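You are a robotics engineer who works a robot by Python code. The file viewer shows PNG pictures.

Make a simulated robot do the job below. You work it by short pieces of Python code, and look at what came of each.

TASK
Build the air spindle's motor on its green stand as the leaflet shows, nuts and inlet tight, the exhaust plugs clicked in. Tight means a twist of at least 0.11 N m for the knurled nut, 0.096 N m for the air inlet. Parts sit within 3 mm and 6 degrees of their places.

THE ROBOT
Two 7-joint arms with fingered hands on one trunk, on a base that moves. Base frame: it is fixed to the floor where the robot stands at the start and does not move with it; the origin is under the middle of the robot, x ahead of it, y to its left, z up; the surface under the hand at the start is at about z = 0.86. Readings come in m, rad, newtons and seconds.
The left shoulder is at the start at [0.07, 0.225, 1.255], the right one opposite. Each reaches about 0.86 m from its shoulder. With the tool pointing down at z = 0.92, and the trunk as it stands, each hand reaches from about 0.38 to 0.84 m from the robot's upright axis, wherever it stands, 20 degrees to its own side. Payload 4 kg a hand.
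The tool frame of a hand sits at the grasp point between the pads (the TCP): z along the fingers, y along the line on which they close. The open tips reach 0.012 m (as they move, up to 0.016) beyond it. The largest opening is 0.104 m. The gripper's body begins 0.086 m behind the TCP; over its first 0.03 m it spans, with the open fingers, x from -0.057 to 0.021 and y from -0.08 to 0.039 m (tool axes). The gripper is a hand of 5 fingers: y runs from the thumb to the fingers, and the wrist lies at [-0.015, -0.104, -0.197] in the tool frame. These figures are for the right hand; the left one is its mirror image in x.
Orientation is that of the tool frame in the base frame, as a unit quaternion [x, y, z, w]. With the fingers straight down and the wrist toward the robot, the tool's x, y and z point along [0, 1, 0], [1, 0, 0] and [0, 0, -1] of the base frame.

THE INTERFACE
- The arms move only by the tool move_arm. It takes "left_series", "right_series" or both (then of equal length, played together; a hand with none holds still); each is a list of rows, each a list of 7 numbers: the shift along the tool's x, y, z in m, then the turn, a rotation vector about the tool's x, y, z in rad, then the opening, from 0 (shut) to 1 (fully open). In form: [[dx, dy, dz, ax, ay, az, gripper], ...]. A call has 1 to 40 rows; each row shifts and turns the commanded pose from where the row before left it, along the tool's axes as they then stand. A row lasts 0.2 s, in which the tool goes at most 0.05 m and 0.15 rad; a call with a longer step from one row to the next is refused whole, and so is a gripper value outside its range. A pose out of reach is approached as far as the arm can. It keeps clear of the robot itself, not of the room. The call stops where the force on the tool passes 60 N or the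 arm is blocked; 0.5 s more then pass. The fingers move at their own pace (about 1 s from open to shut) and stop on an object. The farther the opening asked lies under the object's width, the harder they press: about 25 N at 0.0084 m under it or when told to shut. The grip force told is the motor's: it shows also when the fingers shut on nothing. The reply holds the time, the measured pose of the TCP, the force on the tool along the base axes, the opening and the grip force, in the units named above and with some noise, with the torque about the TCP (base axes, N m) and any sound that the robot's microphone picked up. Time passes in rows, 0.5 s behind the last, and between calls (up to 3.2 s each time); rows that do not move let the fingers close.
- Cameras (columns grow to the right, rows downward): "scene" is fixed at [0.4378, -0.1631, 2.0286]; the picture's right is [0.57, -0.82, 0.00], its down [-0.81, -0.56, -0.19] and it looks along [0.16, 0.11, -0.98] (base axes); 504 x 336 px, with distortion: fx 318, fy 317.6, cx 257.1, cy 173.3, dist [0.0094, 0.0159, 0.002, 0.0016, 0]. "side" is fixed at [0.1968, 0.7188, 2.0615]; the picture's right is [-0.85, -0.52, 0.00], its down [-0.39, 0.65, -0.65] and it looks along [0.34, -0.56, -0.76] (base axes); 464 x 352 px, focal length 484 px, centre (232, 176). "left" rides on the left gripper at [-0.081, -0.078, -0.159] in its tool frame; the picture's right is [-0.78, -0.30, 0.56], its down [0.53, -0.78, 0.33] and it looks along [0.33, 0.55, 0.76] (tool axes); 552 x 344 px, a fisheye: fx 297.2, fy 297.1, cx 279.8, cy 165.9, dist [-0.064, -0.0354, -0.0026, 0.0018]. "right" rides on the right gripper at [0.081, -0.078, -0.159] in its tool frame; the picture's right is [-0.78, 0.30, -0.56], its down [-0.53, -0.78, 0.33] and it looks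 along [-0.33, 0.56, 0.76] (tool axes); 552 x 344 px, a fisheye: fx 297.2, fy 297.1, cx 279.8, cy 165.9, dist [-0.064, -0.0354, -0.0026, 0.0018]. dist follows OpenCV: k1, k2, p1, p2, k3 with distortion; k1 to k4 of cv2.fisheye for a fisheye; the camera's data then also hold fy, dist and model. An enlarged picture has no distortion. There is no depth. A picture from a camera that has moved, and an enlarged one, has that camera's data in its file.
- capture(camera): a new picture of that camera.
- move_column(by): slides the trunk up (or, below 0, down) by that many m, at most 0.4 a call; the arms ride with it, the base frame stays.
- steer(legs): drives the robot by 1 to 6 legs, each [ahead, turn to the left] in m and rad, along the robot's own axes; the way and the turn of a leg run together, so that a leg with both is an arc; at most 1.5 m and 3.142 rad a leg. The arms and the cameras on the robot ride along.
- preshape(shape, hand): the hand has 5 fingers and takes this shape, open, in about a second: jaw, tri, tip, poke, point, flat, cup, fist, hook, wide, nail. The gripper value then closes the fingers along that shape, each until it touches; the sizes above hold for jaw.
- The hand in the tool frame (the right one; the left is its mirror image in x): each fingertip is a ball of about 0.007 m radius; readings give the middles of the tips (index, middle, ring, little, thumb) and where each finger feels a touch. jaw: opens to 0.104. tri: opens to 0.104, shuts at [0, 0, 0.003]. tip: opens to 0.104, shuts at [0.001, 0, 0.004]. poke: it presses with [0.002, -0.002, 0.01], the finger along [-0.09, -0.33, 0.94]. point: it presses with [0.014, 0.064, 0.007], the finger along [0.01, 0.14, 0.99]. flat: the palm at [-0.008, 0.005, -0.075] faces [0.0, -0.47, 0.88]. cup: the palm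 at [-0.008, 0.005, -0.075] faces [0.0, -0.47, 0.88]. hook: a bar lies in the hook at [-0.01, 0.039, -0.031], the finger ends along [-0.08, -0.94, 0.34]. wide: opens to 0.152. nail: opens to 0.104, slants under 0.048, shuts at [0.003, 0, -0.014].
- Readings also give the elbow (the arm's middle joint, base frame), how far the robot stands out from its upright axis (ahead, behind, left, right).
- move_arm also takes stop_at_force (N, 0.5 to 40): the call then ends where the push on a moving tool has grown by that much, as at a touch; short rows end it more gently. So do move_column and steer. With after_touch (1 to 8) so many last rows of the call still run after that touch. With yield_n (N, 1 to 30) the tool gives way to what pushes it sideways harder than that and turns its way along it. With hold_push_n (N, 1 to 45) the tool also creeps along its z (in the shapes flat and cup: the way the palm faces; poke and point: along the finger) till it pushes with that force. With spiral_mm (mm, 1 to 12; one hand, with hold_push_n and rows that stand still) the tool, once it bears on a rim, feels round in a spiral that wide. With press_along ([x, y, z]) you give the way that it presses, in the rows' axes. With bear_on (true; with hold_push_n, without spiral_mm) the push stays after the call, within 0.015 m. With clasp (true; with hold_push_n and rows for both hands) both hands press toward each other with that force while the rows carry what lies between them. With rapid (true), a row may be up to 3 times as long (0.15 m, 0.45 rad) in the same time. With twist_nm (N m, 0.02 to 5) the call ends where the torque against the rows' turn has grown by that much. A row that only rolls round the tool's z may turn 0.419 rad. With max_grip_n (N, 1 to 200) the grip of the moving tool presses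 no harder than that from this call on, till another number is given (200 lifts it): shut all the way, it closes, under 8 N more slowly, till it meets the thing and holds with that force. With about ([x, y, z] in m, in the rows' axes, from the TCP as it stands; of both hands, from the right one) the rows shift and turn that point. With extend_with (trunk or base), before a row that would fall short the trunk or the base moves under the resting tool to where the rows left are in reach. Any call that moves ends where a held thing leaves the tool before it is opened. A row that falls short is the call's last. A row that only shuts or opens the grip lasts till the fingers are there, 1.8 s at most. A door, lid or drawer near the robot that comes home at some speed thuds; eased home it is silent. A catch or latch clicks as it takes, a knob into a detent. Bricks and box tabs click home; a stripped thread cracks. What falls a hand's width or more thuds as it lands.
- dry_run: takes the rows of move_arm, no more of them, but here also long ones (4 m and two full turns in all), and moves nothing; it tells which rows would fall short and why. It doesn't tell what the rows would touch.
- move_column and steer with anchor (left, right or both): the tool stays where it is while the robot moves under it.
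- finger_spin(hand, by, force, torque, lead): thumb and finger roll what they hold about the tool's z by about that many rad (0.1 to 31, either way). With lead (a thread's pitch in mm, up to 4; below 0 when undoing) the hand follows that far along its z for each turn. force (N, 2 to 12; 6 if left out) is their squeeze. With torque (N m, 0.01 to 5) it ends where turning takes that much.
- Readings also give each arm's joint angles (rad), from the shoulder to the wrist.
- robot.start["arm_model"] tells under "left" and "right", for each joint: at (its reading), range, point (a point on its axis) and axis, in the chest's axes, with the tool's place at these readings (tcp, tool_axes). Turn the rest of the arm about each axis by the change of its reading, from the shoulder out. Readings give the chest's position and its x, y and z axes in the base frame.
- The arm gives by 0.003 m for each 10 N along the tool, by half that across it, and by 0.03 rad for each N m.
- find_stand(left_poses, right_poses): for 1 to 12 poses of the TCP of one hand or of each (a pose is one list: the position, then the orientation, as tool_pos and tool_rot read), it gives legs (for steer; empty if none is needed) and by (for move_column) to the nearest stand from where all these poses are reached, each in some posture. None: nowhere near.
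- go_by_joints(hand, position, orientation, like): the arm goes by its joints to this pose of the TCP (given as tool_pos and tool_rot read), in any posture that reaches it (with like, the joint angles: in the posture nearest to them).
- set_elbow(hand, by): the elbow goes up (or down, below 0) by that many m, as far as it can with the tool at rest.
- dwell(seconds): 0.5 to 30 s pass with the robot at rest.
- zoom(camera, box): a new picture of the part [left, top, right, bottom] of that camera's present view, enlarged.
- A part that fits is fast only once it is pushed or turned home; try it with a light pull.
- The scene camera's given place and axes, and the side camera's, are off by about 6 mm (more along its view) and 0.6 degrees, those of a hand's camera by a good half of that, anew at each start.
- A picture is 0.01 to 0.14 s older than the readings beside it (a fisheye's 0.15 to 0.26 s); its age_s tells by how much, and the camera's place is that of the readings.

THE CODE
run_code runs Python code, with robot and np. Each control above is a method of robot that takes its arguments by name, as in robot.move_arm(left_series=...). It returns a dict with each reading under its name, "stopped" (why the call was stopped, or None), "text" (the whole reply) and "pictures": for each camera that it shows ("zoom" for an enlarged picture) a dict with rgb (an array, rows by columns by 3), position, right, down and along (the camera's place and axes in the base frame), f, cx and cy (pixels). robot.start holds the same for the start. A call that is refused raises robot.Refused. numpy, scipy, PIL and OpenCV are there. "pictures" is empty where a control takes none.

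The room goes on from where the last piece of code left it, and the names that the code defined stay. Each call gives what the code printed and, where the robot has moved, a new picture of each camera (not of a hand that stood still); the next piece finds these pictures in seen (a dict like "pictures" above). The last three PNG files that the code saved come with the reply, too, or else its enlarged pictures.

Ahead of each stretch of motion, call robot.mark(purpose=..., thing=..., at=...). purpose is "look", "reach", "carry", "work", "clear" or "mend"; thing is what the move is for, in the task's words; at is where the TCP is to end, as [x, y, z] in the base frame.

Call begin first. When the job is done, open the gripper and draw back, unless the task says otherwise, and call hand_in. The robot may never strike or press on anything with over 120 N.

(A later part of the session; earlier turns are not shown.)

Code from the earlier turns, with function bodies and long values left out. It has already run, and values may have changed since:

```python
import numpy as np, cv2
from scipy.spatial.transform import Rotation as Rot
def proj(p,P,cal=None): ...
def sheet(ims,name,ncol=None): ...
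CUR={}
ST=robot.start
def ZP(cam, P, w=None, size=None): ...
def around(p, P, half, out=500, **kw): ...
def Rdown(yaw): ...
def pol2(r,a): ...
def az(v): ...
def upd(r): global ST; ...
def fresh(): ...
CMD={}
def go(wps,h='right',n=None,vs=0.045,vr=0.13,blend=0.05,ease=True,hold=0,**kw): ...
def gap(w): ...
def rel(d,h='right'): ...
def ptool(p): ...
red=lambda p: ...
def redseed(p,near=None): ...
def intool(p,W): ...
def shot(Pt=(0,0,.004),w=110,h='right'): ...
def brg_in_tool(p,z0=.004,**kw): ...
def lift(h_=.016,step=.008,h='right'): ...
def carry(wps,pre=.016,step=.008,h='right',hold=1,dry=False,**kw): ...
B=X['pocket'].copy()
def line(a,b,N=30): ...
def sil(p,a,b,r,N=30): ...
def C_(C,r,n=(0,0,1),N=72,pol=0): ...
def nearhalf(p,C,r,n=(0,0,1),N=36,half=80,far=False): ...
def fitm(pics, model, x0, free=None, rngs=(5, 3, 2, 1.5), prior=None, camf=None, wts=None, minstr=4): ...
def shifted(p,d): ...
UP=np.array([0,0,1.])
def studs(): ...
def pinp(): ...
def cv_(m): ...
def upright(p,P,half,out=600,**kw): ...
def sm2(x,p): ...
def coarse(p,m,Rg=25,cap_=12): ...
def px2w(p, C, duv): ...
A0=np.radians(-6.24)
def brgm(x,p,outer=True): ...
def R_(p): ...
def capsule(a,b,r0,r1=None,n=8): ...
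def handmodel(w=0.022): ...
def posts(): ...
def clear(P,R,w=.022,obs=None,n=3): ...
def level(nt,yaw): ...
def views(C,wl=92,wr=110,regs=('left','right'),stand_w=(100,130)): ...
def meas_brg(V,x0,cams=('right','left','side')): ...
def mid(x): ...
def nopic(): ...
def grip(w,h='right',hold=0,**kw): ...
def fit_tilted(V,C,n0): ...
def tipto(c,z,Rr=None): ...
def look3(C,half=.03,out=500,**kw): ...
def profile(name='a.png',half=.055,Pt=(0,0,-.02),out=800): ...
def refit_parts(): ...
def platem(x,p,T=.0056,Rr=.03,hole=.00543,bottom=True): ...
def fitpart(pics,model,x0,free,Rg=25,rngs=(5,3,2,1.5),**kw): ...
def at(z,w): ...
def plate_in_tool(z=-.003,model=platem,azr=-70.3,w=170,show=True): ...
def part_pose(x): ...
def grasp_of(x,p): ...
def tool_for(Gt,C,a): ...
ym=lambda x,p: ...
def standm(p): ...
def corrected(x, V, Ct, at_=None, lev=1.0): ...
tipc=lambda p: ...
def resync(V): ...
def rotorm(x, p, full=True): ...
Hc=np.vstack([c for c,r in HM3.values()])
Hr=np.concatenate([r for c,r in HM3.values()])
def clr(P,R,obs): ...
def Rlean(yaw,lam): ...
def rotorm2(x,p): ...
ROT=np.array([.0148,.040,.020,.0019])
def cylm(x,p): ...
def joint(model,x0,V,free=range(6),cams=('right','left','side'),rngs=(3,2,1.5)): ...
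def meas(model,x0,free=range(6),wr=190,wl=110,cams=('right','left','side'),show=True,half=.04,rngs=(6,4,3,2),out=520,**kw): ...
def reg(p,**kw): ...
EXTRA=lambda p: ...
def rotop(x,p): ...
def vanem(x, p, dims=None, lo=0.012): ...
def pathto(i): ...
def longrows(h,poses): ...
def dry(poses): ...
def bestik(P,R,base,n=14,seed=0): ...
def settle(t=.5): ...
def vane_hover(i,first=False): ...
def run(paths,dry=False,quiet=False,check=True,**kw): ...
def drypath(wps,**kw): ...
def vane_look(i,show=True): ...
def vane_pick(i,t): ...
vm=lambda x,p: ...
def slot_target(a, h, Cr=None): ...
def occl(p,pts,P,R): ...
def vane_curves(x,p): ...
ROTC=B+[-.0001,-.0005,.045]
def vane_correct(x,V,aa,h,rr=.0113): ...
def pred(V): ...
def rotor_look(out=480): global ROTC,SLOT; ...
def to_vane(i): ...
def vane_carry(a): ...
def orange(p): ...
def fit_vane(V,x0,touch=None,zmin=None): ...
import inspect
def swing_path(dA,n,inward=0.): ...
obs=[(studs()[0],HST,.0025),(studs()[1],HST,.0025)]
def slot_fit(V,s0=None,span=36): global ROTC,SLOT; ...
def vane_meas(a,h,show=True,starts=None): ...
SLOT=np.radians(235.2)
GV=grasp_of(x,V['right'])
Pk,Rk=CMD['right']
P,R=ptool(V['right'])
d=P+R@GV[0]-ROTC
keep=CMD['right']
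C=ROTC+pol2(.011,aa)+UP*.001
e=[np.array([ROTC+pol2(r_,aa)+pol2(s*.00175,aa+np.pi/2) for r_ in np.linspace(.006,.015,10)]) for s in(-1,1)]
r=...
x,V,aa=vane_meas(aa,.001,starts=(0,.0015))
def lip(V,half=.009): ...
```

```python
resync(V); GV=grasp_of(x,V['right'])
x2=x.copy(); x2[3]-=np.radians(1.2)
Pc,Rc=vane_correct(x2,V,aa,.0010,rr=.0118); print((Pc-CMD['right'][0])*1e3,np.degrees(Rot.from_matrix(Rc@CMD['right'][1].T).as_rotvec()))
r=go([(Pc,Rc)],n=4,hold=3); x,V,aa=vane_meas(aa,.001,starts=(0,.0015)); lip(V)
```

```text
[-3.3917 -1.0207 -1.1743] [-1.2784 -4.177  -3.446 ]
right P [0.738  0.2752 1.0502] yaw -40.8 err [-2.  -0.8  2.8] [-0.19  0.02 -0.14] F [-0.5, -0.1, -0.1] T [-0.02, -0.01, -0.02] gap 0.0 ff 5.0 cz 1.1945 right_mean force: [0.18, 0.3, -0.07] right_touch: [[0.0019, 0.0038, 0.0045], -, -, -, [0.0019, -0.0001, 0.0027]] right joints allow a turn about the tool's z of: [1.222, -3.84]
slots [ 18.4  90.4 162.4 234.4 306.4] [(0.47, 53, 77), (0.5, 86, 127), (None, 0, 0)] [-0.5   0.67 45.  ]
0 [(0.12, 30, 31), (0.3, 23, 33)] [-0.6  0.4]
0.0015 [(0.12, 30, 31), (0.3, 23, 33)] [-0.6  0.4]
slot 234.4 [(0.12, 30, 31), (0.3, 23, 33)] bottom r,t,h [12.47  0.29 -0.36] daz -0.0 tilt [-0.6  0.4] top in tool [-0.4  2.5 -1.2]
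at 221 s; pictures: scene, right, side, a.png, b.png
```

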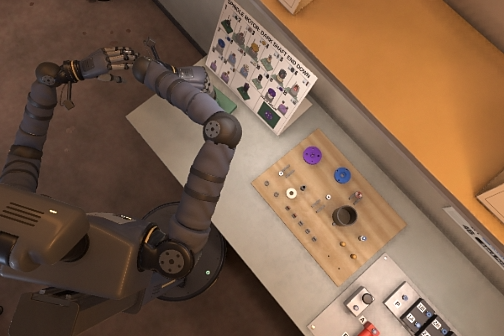

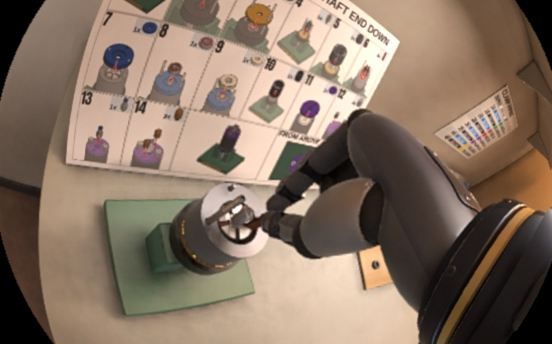

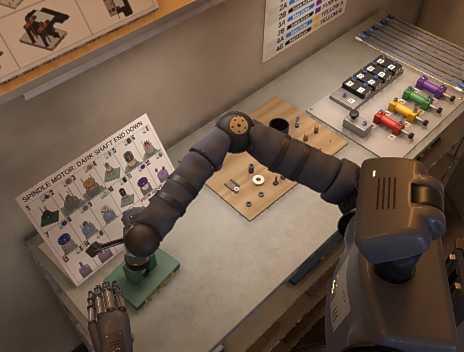

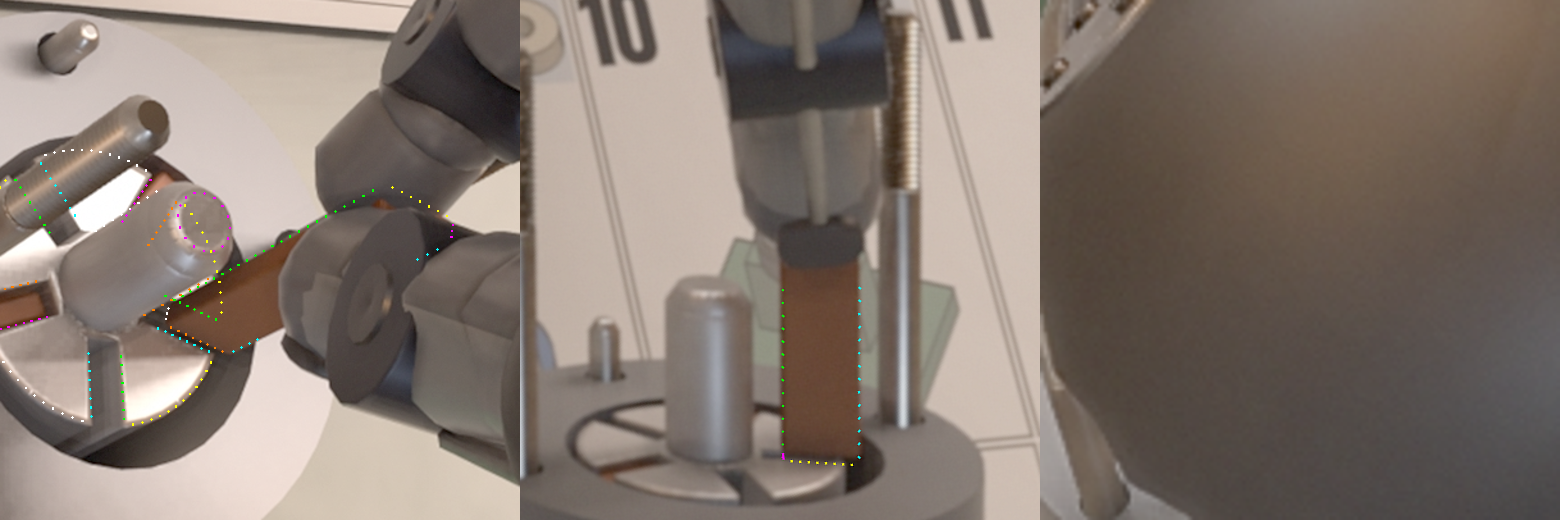

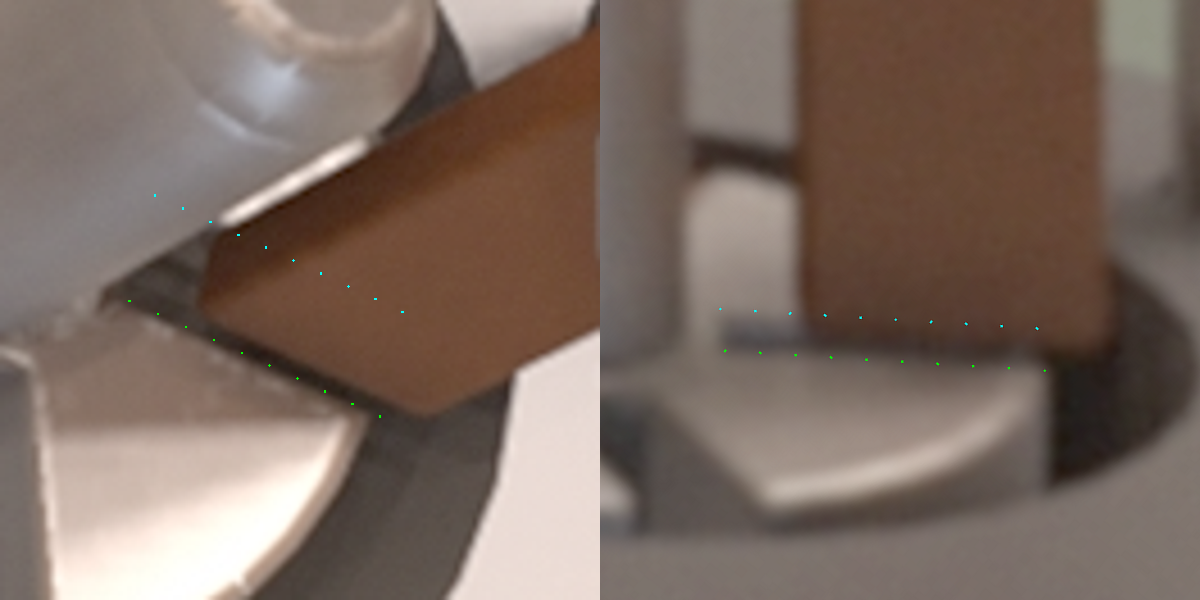

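```python
GV=grasp_of(x,V['right']); resync(V); Pk,Rk=CMD['right']
r=go([(Pk-UP*.003-pol2(.0005,aa),Rk),(Pk-UP*.0105-pol2(.0012,aa),Rk)],vs=.002,blend=.0002,ease=False,stop_at_force=3,hold=2)
print(r['stopped'])
V=views(B+UP*.055,wr=92,wl=92); P,R=ptool(V['right']); slot_fit(V,span=12)
d=P+R@GV[0]-ROTC; print(d*1e3,np.hypot(*d[:2])*1e3,np.degrees(az(d)))
C=B+UP*.057+pol2(.008,aa)
sheet([around(V['right'],C,.026,560,gam=.6),upright(V['left'],C,.03,560,gam=.55)],'a.png')
keep=CMD['right']; CMD['right']=(P,keep[1]); print([round(float(clr(p[0],p[1],obs))*1e3,1) for p in swing_path(np.radians(56),14)]); CMD['right']=keep
```

```text
right P [0.7392 0.2773 1.0379] yaw -40.8 err [-1.   0.7  1.7] [-0.05 -0.09 -0.09] F [0.4, -0.5, -0.2] T [-0.02, -0.03, 0.0] gap 0.0 ff 3.9 cz 1.1945 right_mean force: [-0.21, -0.28, -0.12] right_touch: [[0.0019, 0.003, 0.0037], -, -, -, [0.001, 0.0005, 0.0027]] right joints allow a turn about the tool's z of: [1.396, -3.84]
None
slots [ 20.  92. 164. 236. 308.] [(0.49, 55, 76), (0.38, 99, 122), (None, 0, 0)] [-0.43  0.57 45.  ]
[-7.0523 -9.2327 27.8611] 11.617981413302449 -127.37380725989061
[1.7, 2.1, 2.6, 3.2, 3.7, 4.2, 4.7, 5.2, 5.6, 6.0, 5.2, 4.3, 3.5, 2.7]
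at 222 s; pictures: scene, right, side, a.png
```

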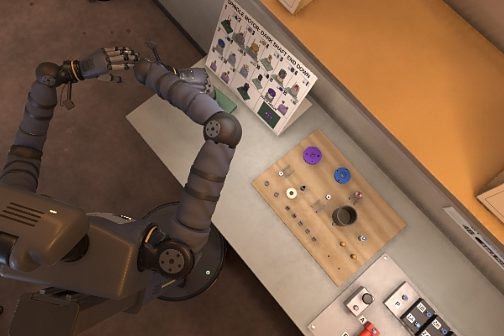

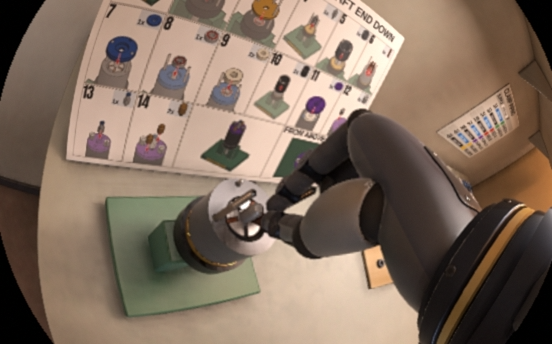

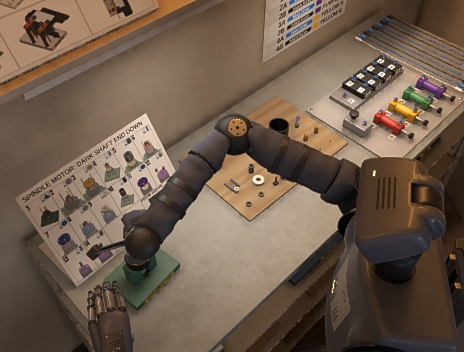

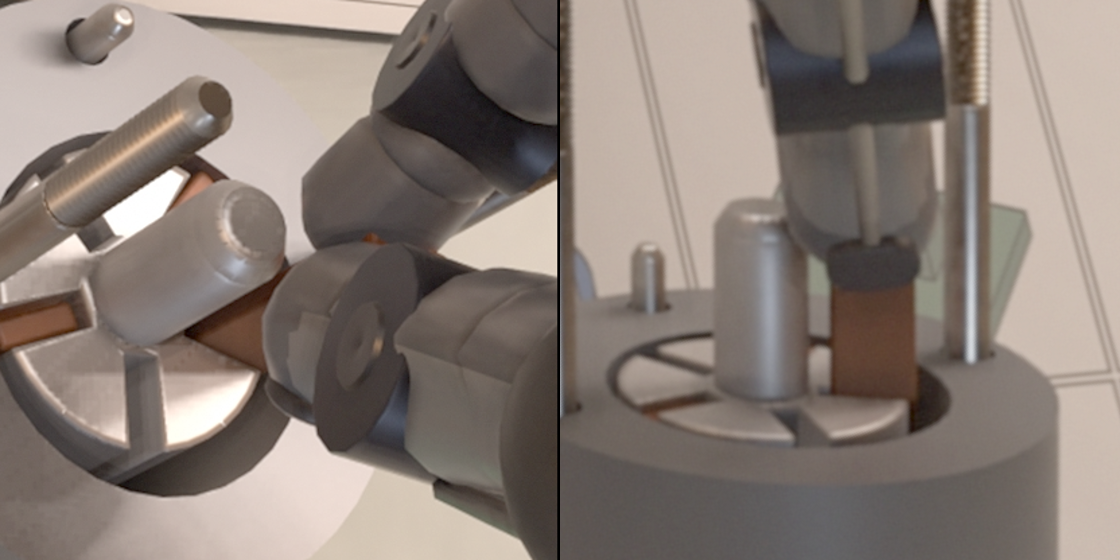

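```python
aa=np.radians(236); CMD['right']=(np.r_[P[:2],CMD['right'][0][2]]*.6+CMD['right'][0]*.4,CMD['right'][1])
sp=swing_path(np.radians(51),11,.0009)
robot.mark(purpose='work',thing='vane (turn the rotor to the next slot)',at=list(sp[-1][0]))
r=run({'right':sp+[sp[-1]]*2},stop_at_force=4)
SLOT+=np.radians(46)
def rotor_look(out=520,span=30):
    V=views(B+UP*.047,wr=92,wl=92); xr_=slot_fit(V,span=span)
    C=B+UP*.047; sheet([around(V['right'],C,.024,out,gam=.6,curves=cv_(rotop(xr_,V['right']))),upright(V['left'],C,.024,out,gam=.55),around(V['side'],C,.024,out,gam=.55)],'a.png'); return V
V=rotor_look(); P,R=ptool(V['right']); d=P+R@GV[0]-ROTC; print(d*1e3,np.hypot(*d[:2])*1e3,np.degrees(az(d))%360)
```

```text
right P [0.7485 0.2739 1.0392] yaw 10.4 err [-0.1  0.5  3. ] [ 0.2  -0.08  0.08] F [-0.2, -0.4, 0.7] T [0.03, -0.02, 0.0] gap 0.0 ff 5.0 cz 1.1966 right_mean force: [-0.76, -0.02, 0.2] right_touch: [[0.0024, 0.0036, 0.0034], -, -, -, [0.0001, 0.0007, 0.0028]] right joints allow a turn about the tool's z of: [2.094, -3.665]
slots [ 54.5 126.5 198.5 270.5 342.5] [(0.48, 69, 116), (0.46, 82, 124), (0.62, 85, 140)] [ 0.27 -0.19 45.  ]
[ 1.8526 -9.0408 28.2439] 9.228675096260053 281.5806637374445
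at 225 s; pictures: scene, right, side, a.png
```

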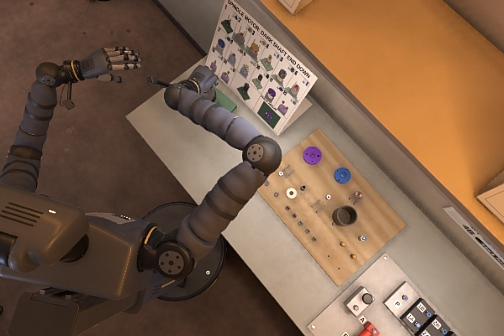

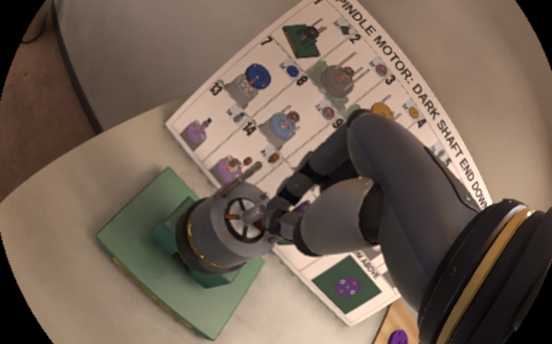

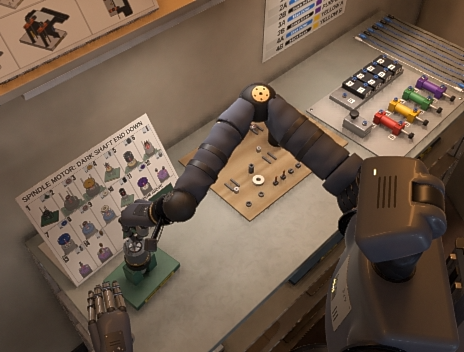

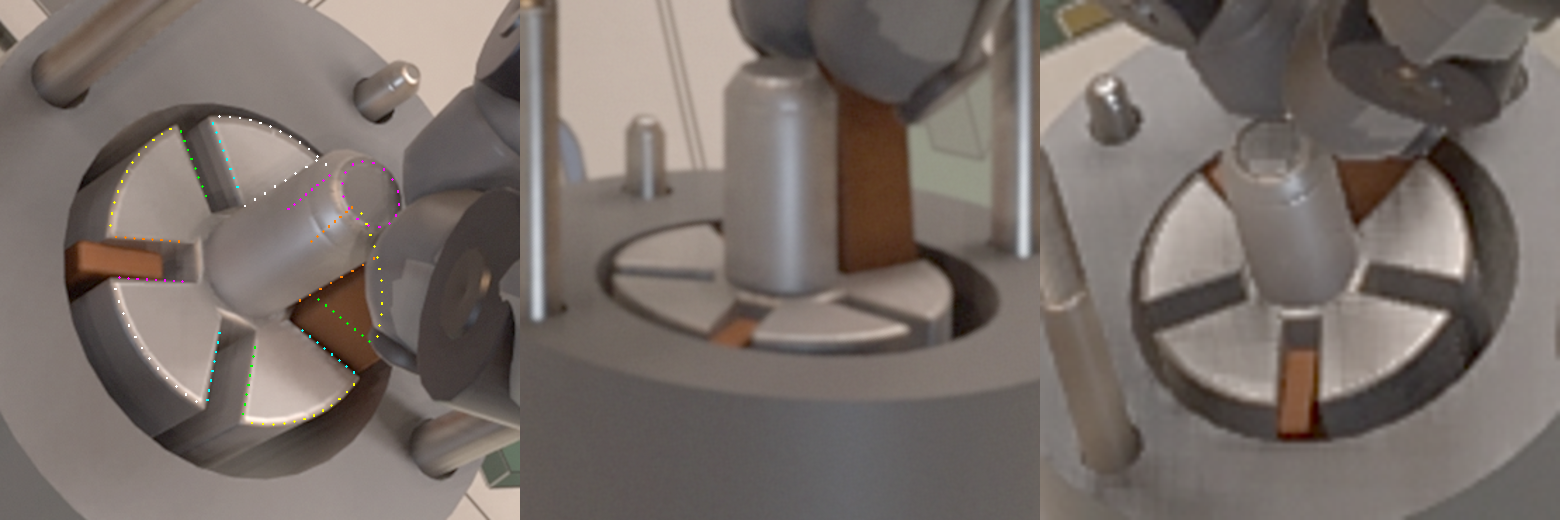

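```python
a2=SLOT+np.round((np.radians(126.5)-SLOT)/(2*np.pi/5))*2*np.pi/5
C=ROTC+pol2(.013,a2)-UP*.002
def vbox(r0,a,top=-.0006,L=.02):
    u=pol2(1,a);v=pol2(1,a+np.pi/2);o=[]
    for s in(-1,1):
        o.append(np.array([ROTC+UP*top+u*(r0+t_)+v*s*.0014 for t_ in np.linspace(-.00425,.00425,10)]))
        for e_ in(-1,1): o.append(np.array([ROTC+UP*(top-z_)+u*(r0+e_*.00425)+v*s*.0014 for z_ in np.linspace(0,L,16)]))
    return o
pr=ZP('right',C,w=60); pl=ZP('left',C,w=60)
sheet([around(V['right'],C,.011,600,gam=.5),around(V['right'],C,.011,600,gam=.5,curves=vbox(.0135,a2)),around(V['side'],C,.011,600,gam=.5,curves=vbox(.0135,a2))],'a.png')
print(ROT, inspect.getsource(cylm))
```

```text
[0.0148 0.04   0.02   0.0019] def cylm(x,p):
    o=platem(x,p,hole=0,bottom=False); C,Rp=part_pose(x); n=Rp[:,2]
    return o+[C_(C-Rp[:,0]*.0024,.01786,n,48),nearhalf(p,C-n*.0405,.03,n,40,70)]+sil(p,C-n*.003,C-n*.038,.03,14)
at 225 s; pictures: a.png
```

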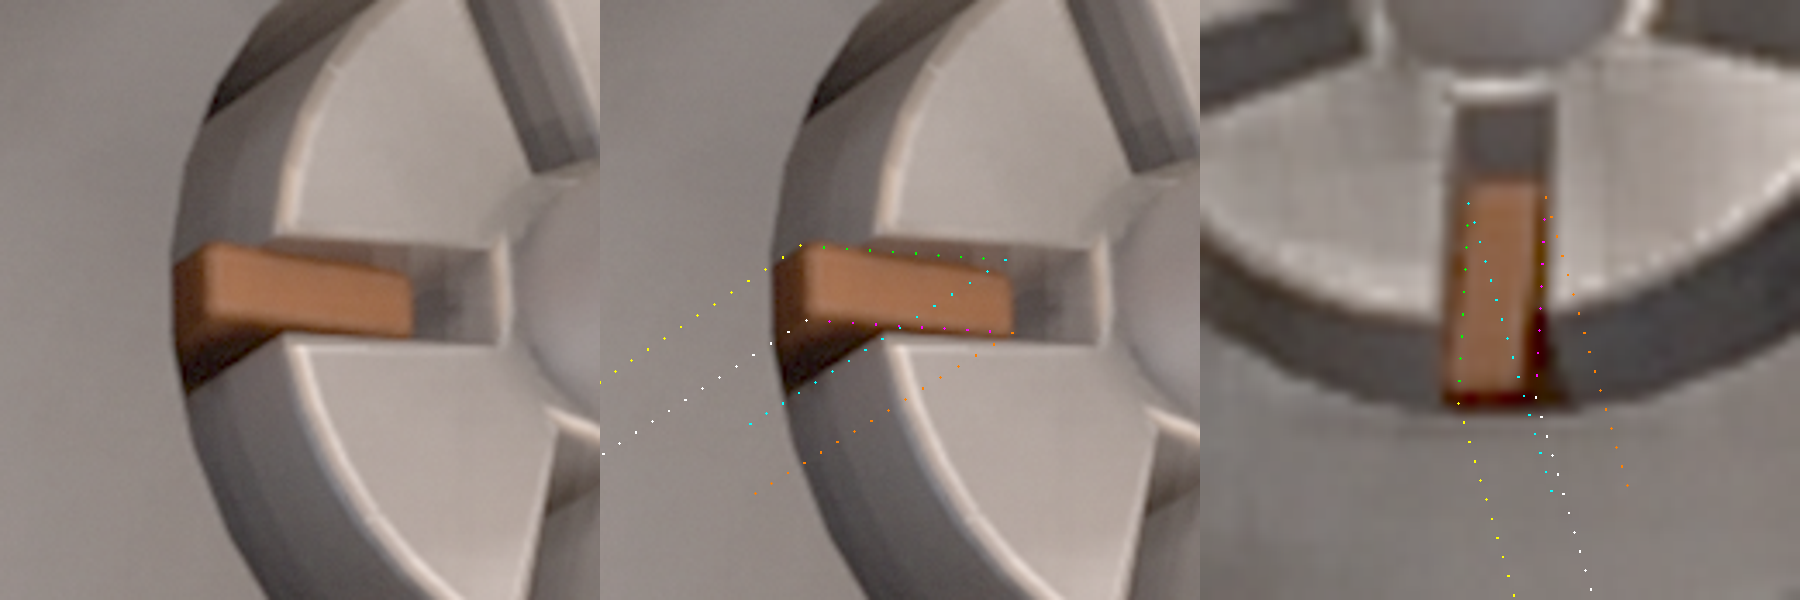

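```python
obs3=obs+[(B+pol2(.025,A0),.053,.002)]
for yaw in (-20,-10,0,10,20,30,40,50):
    print(yaw,[round(float(clr(B+UP*z,Rdown(yaw),obs3))*1e3,1) for z in (.061,.063,.065,.067)])
```

```text
-20 [-1.9, -0.0, 1.9, 3.7]
-10 [-0.1, 1.7, 3.5, 5.4]
0 [1.6, 3.4, 5.3, 7.1]
10 [3.4, 5.2, 7.0, 8.8]
20 [5.2, 7.0, 8.7, 10.6]
30 [8.0, 8.2, 8.2, 8.2]
40 [4.3, 4.3, 4.3, 4.3]
50 [0.1, 0.1, 0.1, 0.1]
at 225 s; pictures: none, as the robot has not moved
```

```python
resync(V)
robot.mark(purpose='clear',thing='vane',at=list(CMD['right'][0]))
r=grip(.018,hold=2)
V=rotor_look(span=12)
```

```text
right P [0.7488 0.2736 1.0392] yaw 10.4 err [ 0.1 -0.3  2.5] [ 0.11  0.02 -0.05] F [-0.1, 0.2, 0.6] T [0.02, 0.07, 0.03] gap 0.0205 ff 0.0 cz 1.1966 right_mean force: [-0.2, -0.11, -0.19] right joints allow a turn about the tool's z of: [2.094, -3.665]
slots [ 54.7 126.7 198.7 270.7 342.7] [(0.4, 85, 120), (0.58, 87, 135), (0.53, 116, 155)] [ 0.38 -0.17 45.  ]
at 227 s; pictures: scene, right, side, a.png
```

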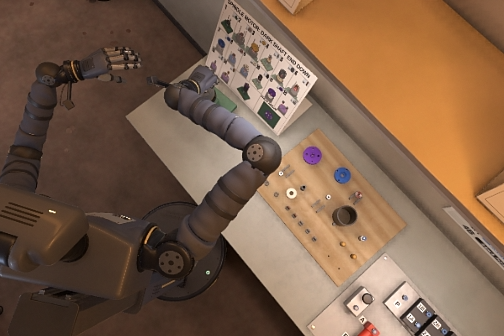

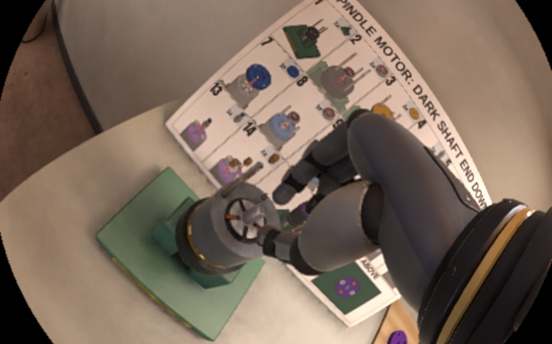

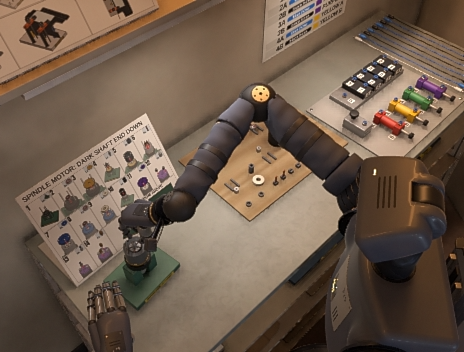

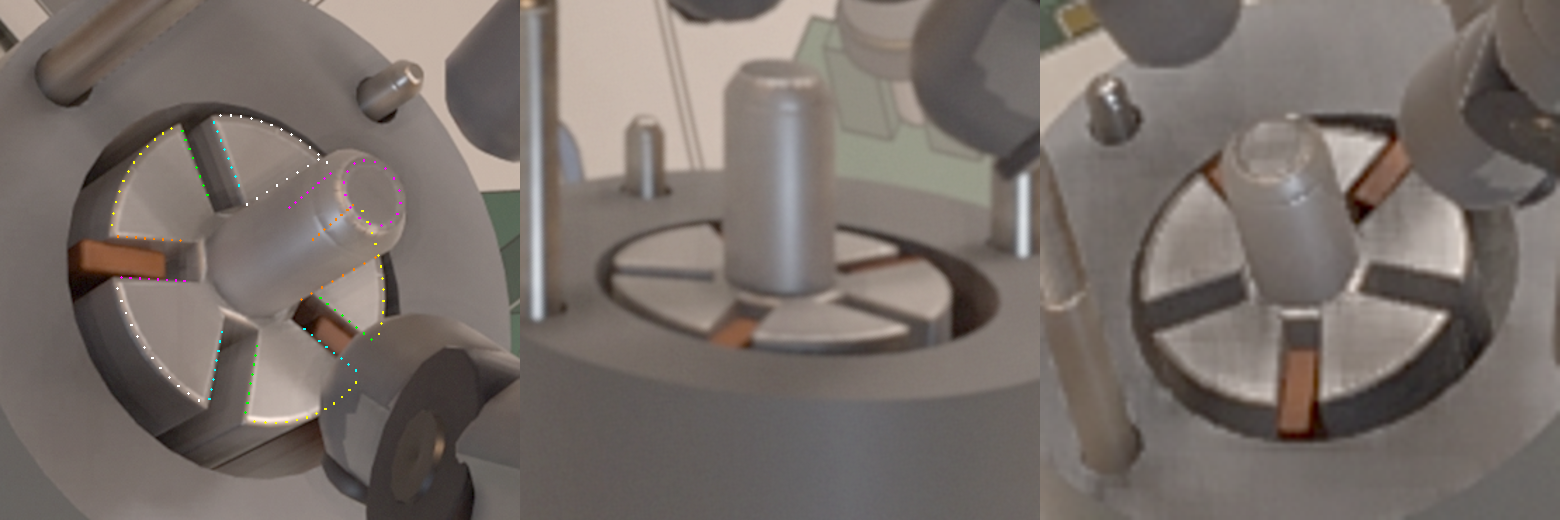

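```python
def vane_r(V,show=True):
    # radial place of each vane top from the orange area in the right and side views
    out={}
    for k in range(5):
        a=(SLOT+k*2*np.pi/5)%(2*np.pi); rs=np.arange(.004,.0215,.0001); o=[]
        for c in('right','side'):
            p=V[c]; im=p['rgb'].astype(float); s=0
            for t_ in(-.0005,0,.0005):
                uv=np.array([proj(p,ROTC+pol2(r_,a)+pol2(t_,a+np.pi/2)-UP*.0013) for r_ in rs]); ij=np.clip(np.round(uv).astype(int),0,[im.shape[1]-1,im.shape[0]-1]); px=im[ij[:,1],ij[:,0]]
                s=s+(px[:,0]-px[:,2])/(px.sum(1)+1)/3
            m=s>.17
            if m.sum()>8: o.append((c,round(rs[m][0]*1e3,1),round(rs[m][-1]*1e3,1)))
        out[round(np.degrees(a))]=o
    print(out)
vane_r(V)
resync(V); Pk=ROTC*[1,1,0]+UP*(B[2]+.063); Rk=Rdown(22)
robot.mark(purpose='reach',thing='rotor shaft',at=list(Pk))
r=go([(Pk+UP*.007,Rdown(17),gap(.017)),(Pk,Rk,gap(.017))],blend=.003,hold=2,stop_at_force=4)
V=rotor_look(span=0); P,R=ptool(V['right']); print('shaft in tool',R.T@(ROTC+UP*.0145-P)*1e3)
```

```text
{271: [('right', np.float64(6.3), np.float64(12.3)), ('side', np.float64(7.0), np.float64(15.6))], 343: [('side', np.float64(13.9), np.float64(17.0))], 55: [('right', np.float64(14.4), np.float64(15.5)), ('side', np.float64(15.0), np.float64(16.1))], 127: [('right', np.float64(8.5), np.float64(18.5)), ('side', np.float64(7.4), np.float64(17.7))], 199: []}
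right P [0.7496 0.2828 1.0312] yaw 22.2 err [ 0.2 -0.2  3.3] [ 0.09 -0.06  0.17] F [0.8, -0.2, 0.4] T [0.01, 0.0, -0.01] gap 0.0142 ff 0.1 cz 1.196 right_mean force: [-0.24, 0.02, 0.06] right joints allow a turn about the tool's z of: [2.269, -2.443]
slots [ 55. 127. 199. 271. 343.] [(0.37, 77, 101), (0.6, 83, 134), (0.49, 107, 146)] [ 0.4  -0.16 45.  ]
shaft in tool [ 0.6253 -0.1553  3.5301]
at 229 s; pictures: scene, right, side, a.png
```

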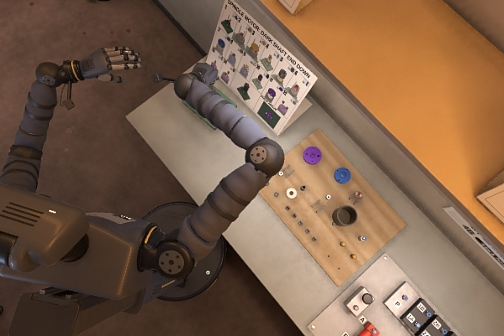

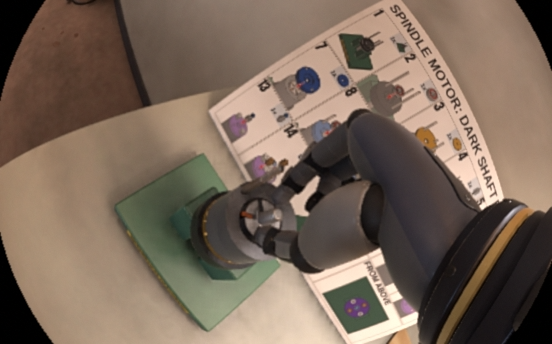

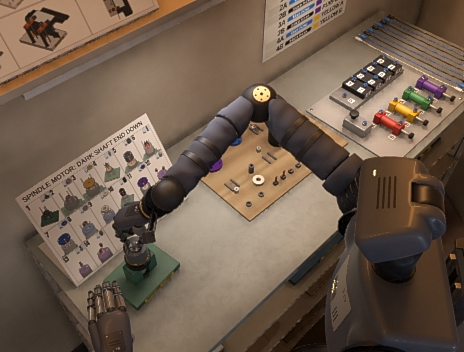

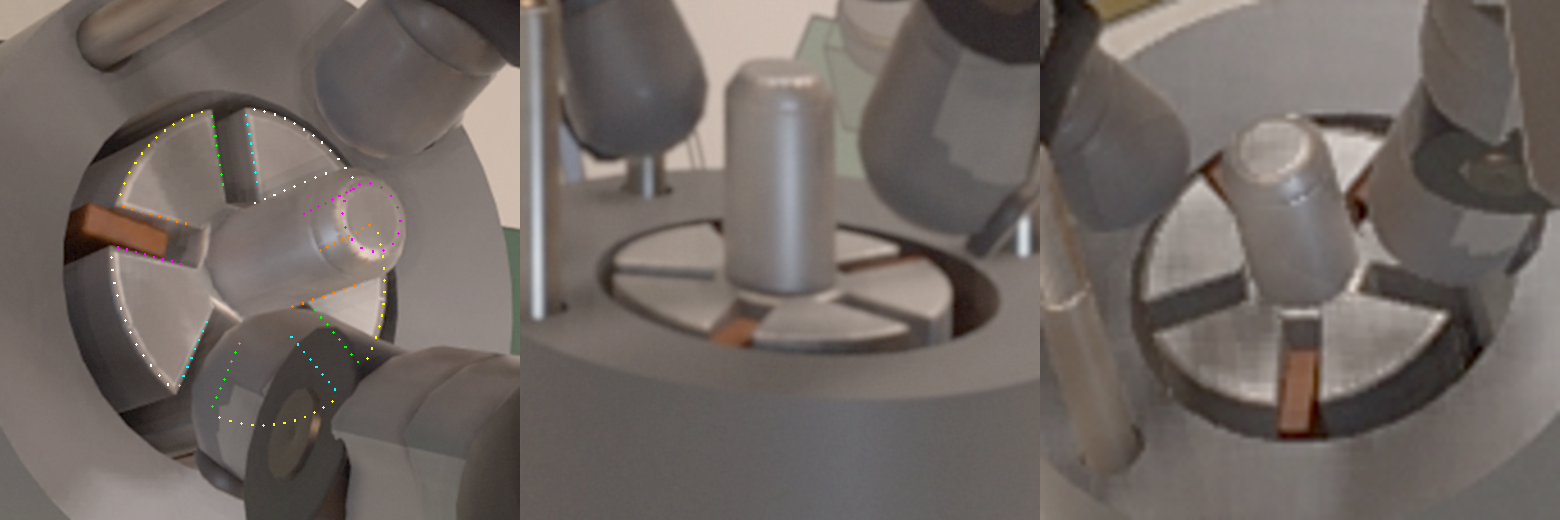

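```python
robot.mark(purpose='work',thing='rotor (turn the empty slots clear of the studs)',at=list(CMD['right'][0]))
r=upd(robot.finger_spin(hand='right',by=2.3,force=4)); print(r['text'])
SLOT-=2.3
V=rotor_look(span=36); vane_r(V)
```

```text
time_s: 239.7
left_tool_pos: [0.6289, 0.4674, 1.1045]
left_tool_rot: [0.839, 0.373, 0.195, 0.343]
left_force: [0.0, -1.0, -0.1]
left_mean force: [0.09, 0.22, 0.03]
left_torque: [0.01, 0.0, 0.02]
left_finger_gap: 0.1036
left_finger_force: 0.1
left_shape: jaw
left_fingertips: [[-0.0054, 0.0581, 0.0028], [0.0114, 0.0588, 0.0039], [0.028, 0.0599, 0.0002], [0.0435, 0.0562, -0.0199], [0.0007, -0.0595, 0.0026]]
left_joint angles: [0.7, 0.585, -0.37, 1.81, 1.614, -0.909, -0.649]
left_elbow: [0.2126, 0.6342, 0.9967]
right_tool_pos: [0.7494, 0.2832, 1.0311]
right_tool_rot: [0.558, 0.83, 0.001, 0.0]
right_force: [-0.4, -0.9, -0.4]
right_mean force: [0.17, -0.16, 0.33]
right_torque: [0.0, -0.02, -0.02]
right_finger_gap: 0.008
right_finger_force: 0.0
right_shape: tip
right_fingertips: [[0.0056, 0.0116, 0.0049], [-0.009, -0.0042, -0.0467], [-0.0249, -0.0055, -0.0559], [-0.0353, -0.0077, -0.0632], [-0.005, -0.014, 0.0029]]
right_joint angles: [1.957, 0.6, -1.993, 1.728, 1.222, -1.075, 1.293]
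right_elbow: [0.6012, -0.068, 1.2945]
trunk travel left (down, up): [-0.691, 0.249]
robot x, y, heading: [0.1331, 0.1612, 0.411]
stands out: [0.655, 0.27, 0.479, 0.473]
chest position: [0.1325, 0.1597, 1.196]
chest axes: [[0.9153, 0.4027, -0.0002], [-0.4027, 0.9153, 0.0], [0.0002, 0.0001, 1.0]]
fingers rolled: 2.304
strokes: 4
slots [ 49.6 121.6 193.6 265.6 337.6] [(0.46, 69, 96), (0.52, 94, 134), (0.41, 112, 136)] [-0.24 -0.49 45.  ]
{122: [], 194: [('right', np.float64(11.1), np.float64(19.0)), ('side', np.float64(5.0), np.float64(18.4))], 266: [('right', np.float64(15.6), np.float64(16.7)), ('side', np.float64(6.9), np.float64(9.3))], 338: [], 50: [('right', np.float64(6.1), np.float64(17.2)), ('side', np.float64(5.9), np.float64(17.3))]}
at 240 s; pictures: scene, right, side, a.png
```

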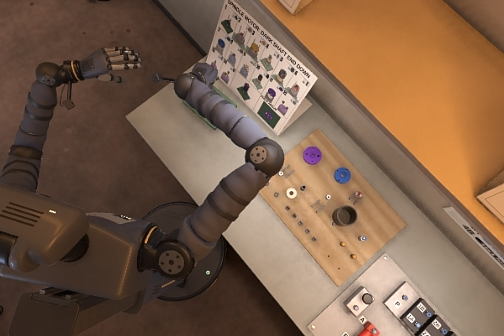

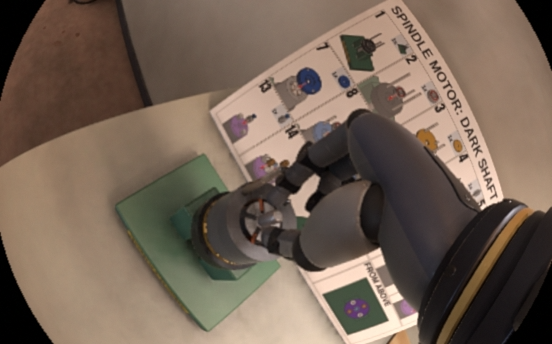

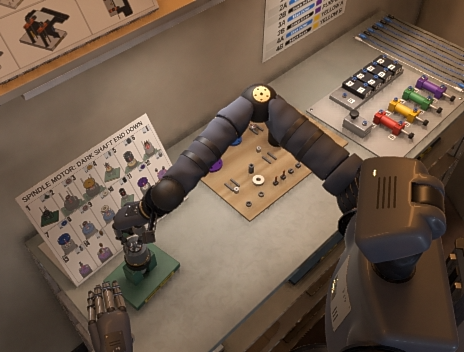

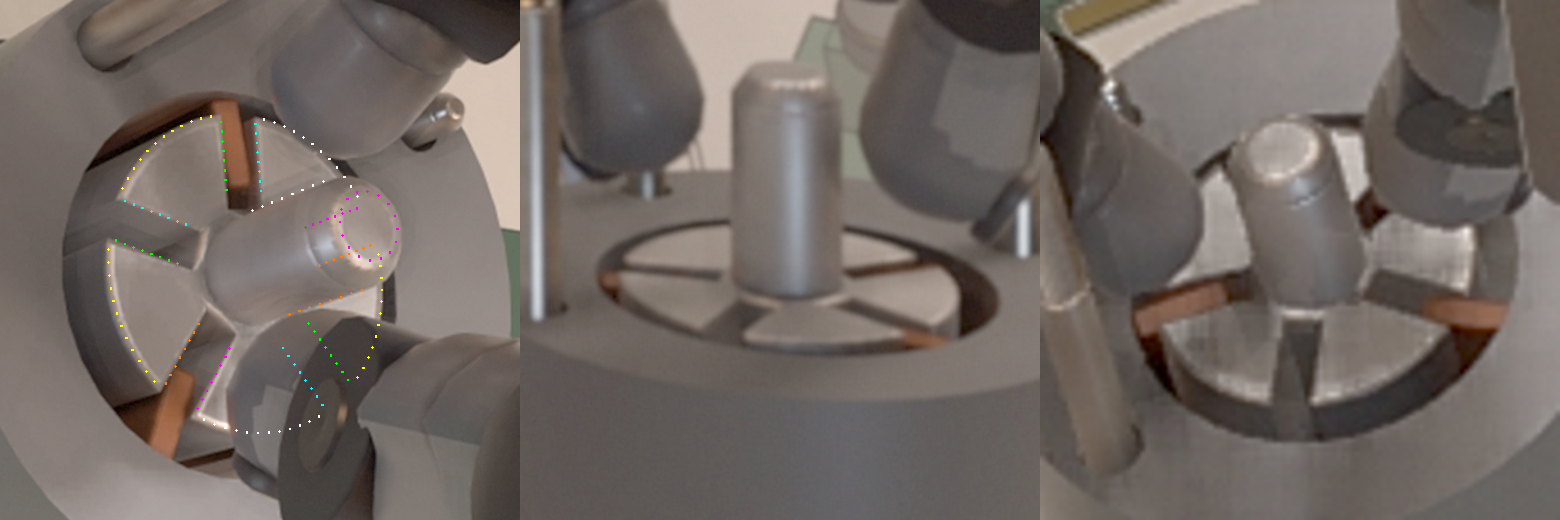

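```python
fresh()
z=robot.zoom(camera='right',box=[330,0,470,110])['pictures']['zoom']
from PIL import Image
Image.fromarray(z['rgb']).save('b.png')
Image.fromarray(CUR['left']['rgb']).save('c.png')
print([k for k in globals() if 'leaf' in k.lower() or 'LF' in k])
import os; print([f for f in os.listdir('.') if not f.endswith('_zoom.png')][:80])
```

```text
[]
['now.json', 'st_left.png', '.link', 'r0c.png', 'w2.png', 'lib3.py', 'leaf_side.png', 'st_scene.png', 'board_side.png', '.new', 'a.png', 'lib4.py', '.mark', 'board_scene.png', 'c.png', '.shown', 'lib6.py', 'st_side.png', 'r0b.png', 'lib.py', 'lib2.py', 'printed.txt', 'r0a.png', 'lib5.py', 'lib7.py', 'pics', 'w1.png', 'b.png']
at 240 s; pictures: b.png, c.png
```

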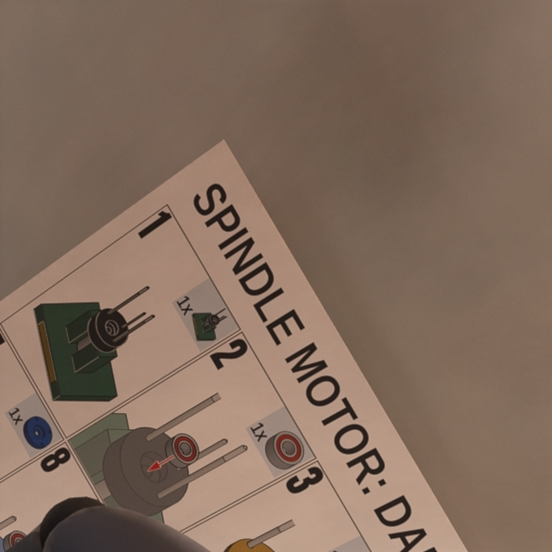

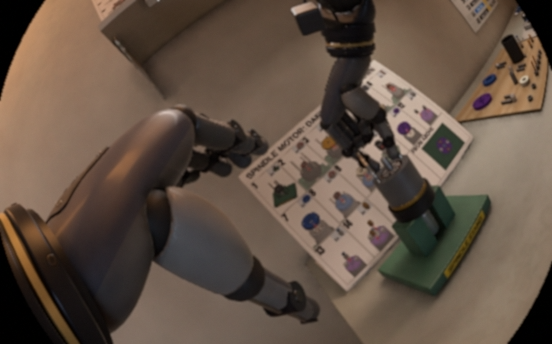

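```python
ims=[]
for c,b in (('left',[292,200,342,250]),('left',[372,68,422,118]),('right',[272,55,332,115])):
    z=robot.zoom(camera=c,box=b)['pictures']['zoom']; im=z['rgb'].astype(float)/255
    ims.append(Image.fromarray((im**.7*255).astype(np.uint8)).resize((620,620),Image.LANCZOS))
sheet(ims,'a.png')
```

```text
at 240 s; pictures: a.png
```

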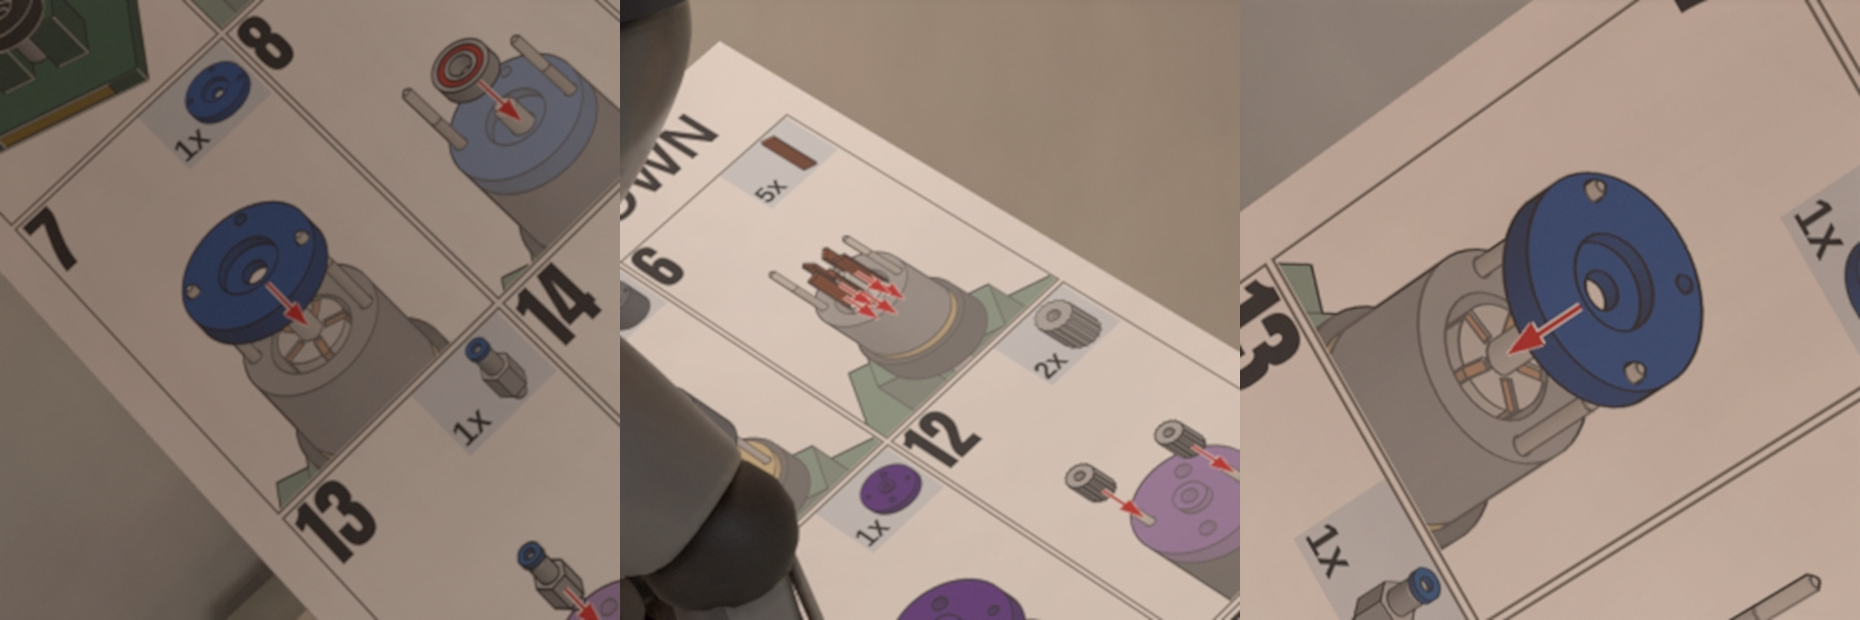

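```python
V=views(B+UP*.047,wr=70,wl=70)
a3=SLOT+np.round((np.radians(194)-SLOT)/(2*np.pi/5))*2*np.pi/5; C=ROTC+pol2(.015,a3)-UP*.002
cv=vbox(.0155,a3,top=-.0013,L=.008)
sheet([around(V['right'],C,.010,560,gam=.5,curves=cv),upright(V['left'],C,.010,560,gam=.5,curves=cv),around(V['side'],C,.010,560,gam=.5,curves=cv)],'a.png')
sheet([around(V['right'],C,.010,560,gam=.5),upright(V['left'],C,.010,560,gam=.5),around(V['side'],C,.010,560,gam=.5)],'b.png')
```

```text
at 240 s; pictures: a.png, b.png
```

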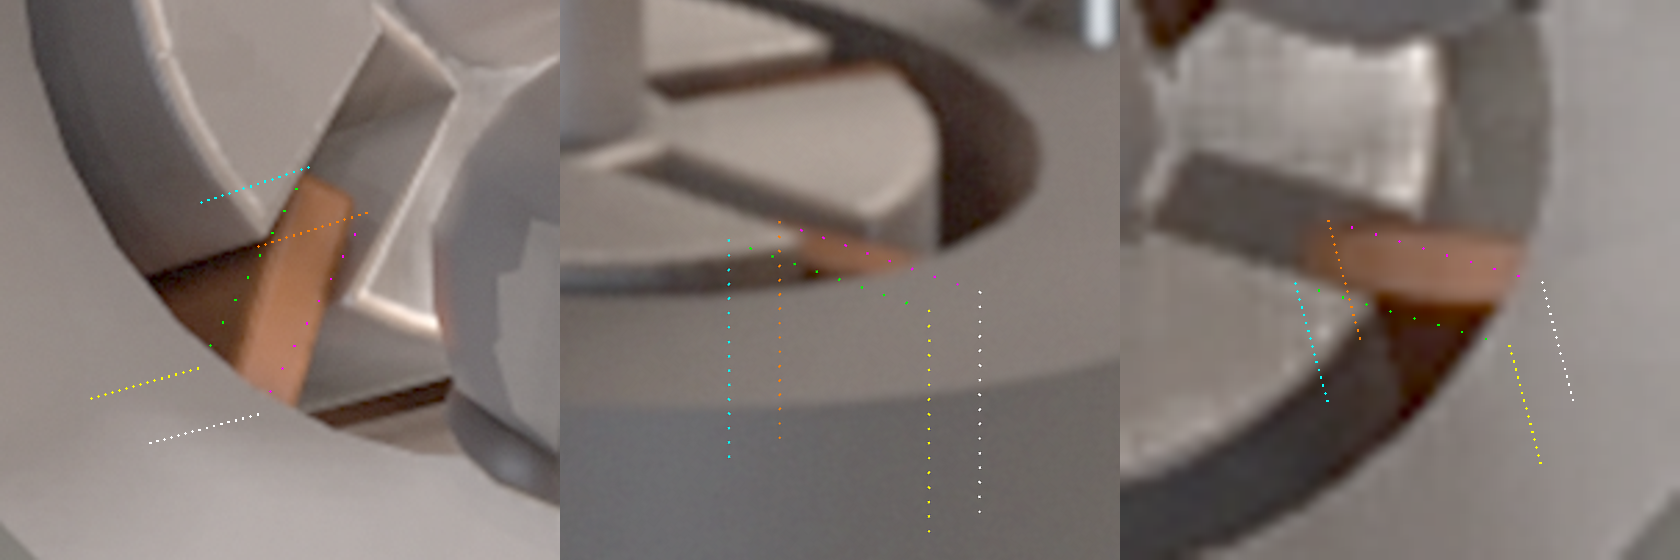

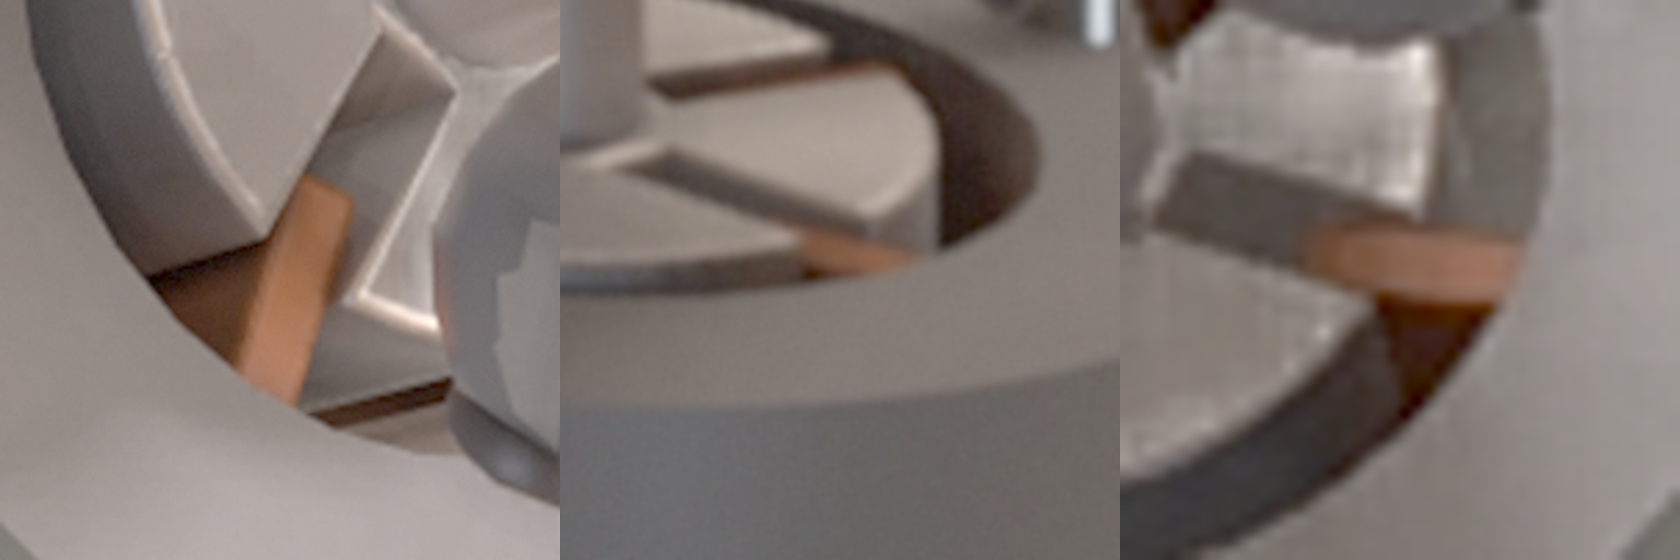

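```python
def sethand(w):
    global Hc,Hr
    H=handmodel(w); Hc=np.vstack([v[0] for v in H.values()]); Hr=np.concatenate([v[1] for v in H.values()])
Hc0,Hr0=Hc.copy(),Hr.copy(); print(Hc0[0])
for w in (.009,.015):
    sethand(w)
    for z in (.0635,.065): print(w,z,[(yaw,round(float(clr(B+UP*z,Rdown(yaw),obs3))*1e3,1)) for yaw in range(-50,70,10)])
Hc,Hr=Hc0,Hr0
print(ST['right_joint angles'])
```

```text
[0.     0.0085 0.004 ]
0.009 0.0635 [(-50, -1.7), (-40, -2.0), (-30, -1.0), (-20, 0.4), (-10, 2.1), (0, 3.9), (10, 5.6), (20, 7.4), (30, 9.0), (40, 5.1), (50, 0.9), (60, -3.4)]
0.009 0.065 [(-50, -1.2), (-40, -0.7), (-30, 0.4), (-20, 1.9), (-10, 3.5), (0, 5.3), (10, 7.0), (20, 8.7), (30, 9.0), (40, 5.1), (50, 0.9), (60, -3.4)]
0.015 0.0635 [(-50, -1.7), (-40, -2.0), (-30, -1.0), (-20, 0.4), (-10, 2.1), (0, 3.9), (10, 4.8), (20, 6.3), (30, 8.3), (40, 6.0), (50, 1.8), (60, -2.5)]
0.015 0.065 [(-50, -1.2), (-40, -0.7), (-30, 0.4), (-20, 1.9), (-10, 3.5), (0, 4.8), (10, 5.6), (20, 7.1), (30, 9.0), (40, 6.0), (50, 1.8), (60, -2.5)]
[1.957, 0.6, -1.993, 1.728, 1.222, -1.075, 1.293]
at 240 s; pictures: none, as the robot has not moved
```

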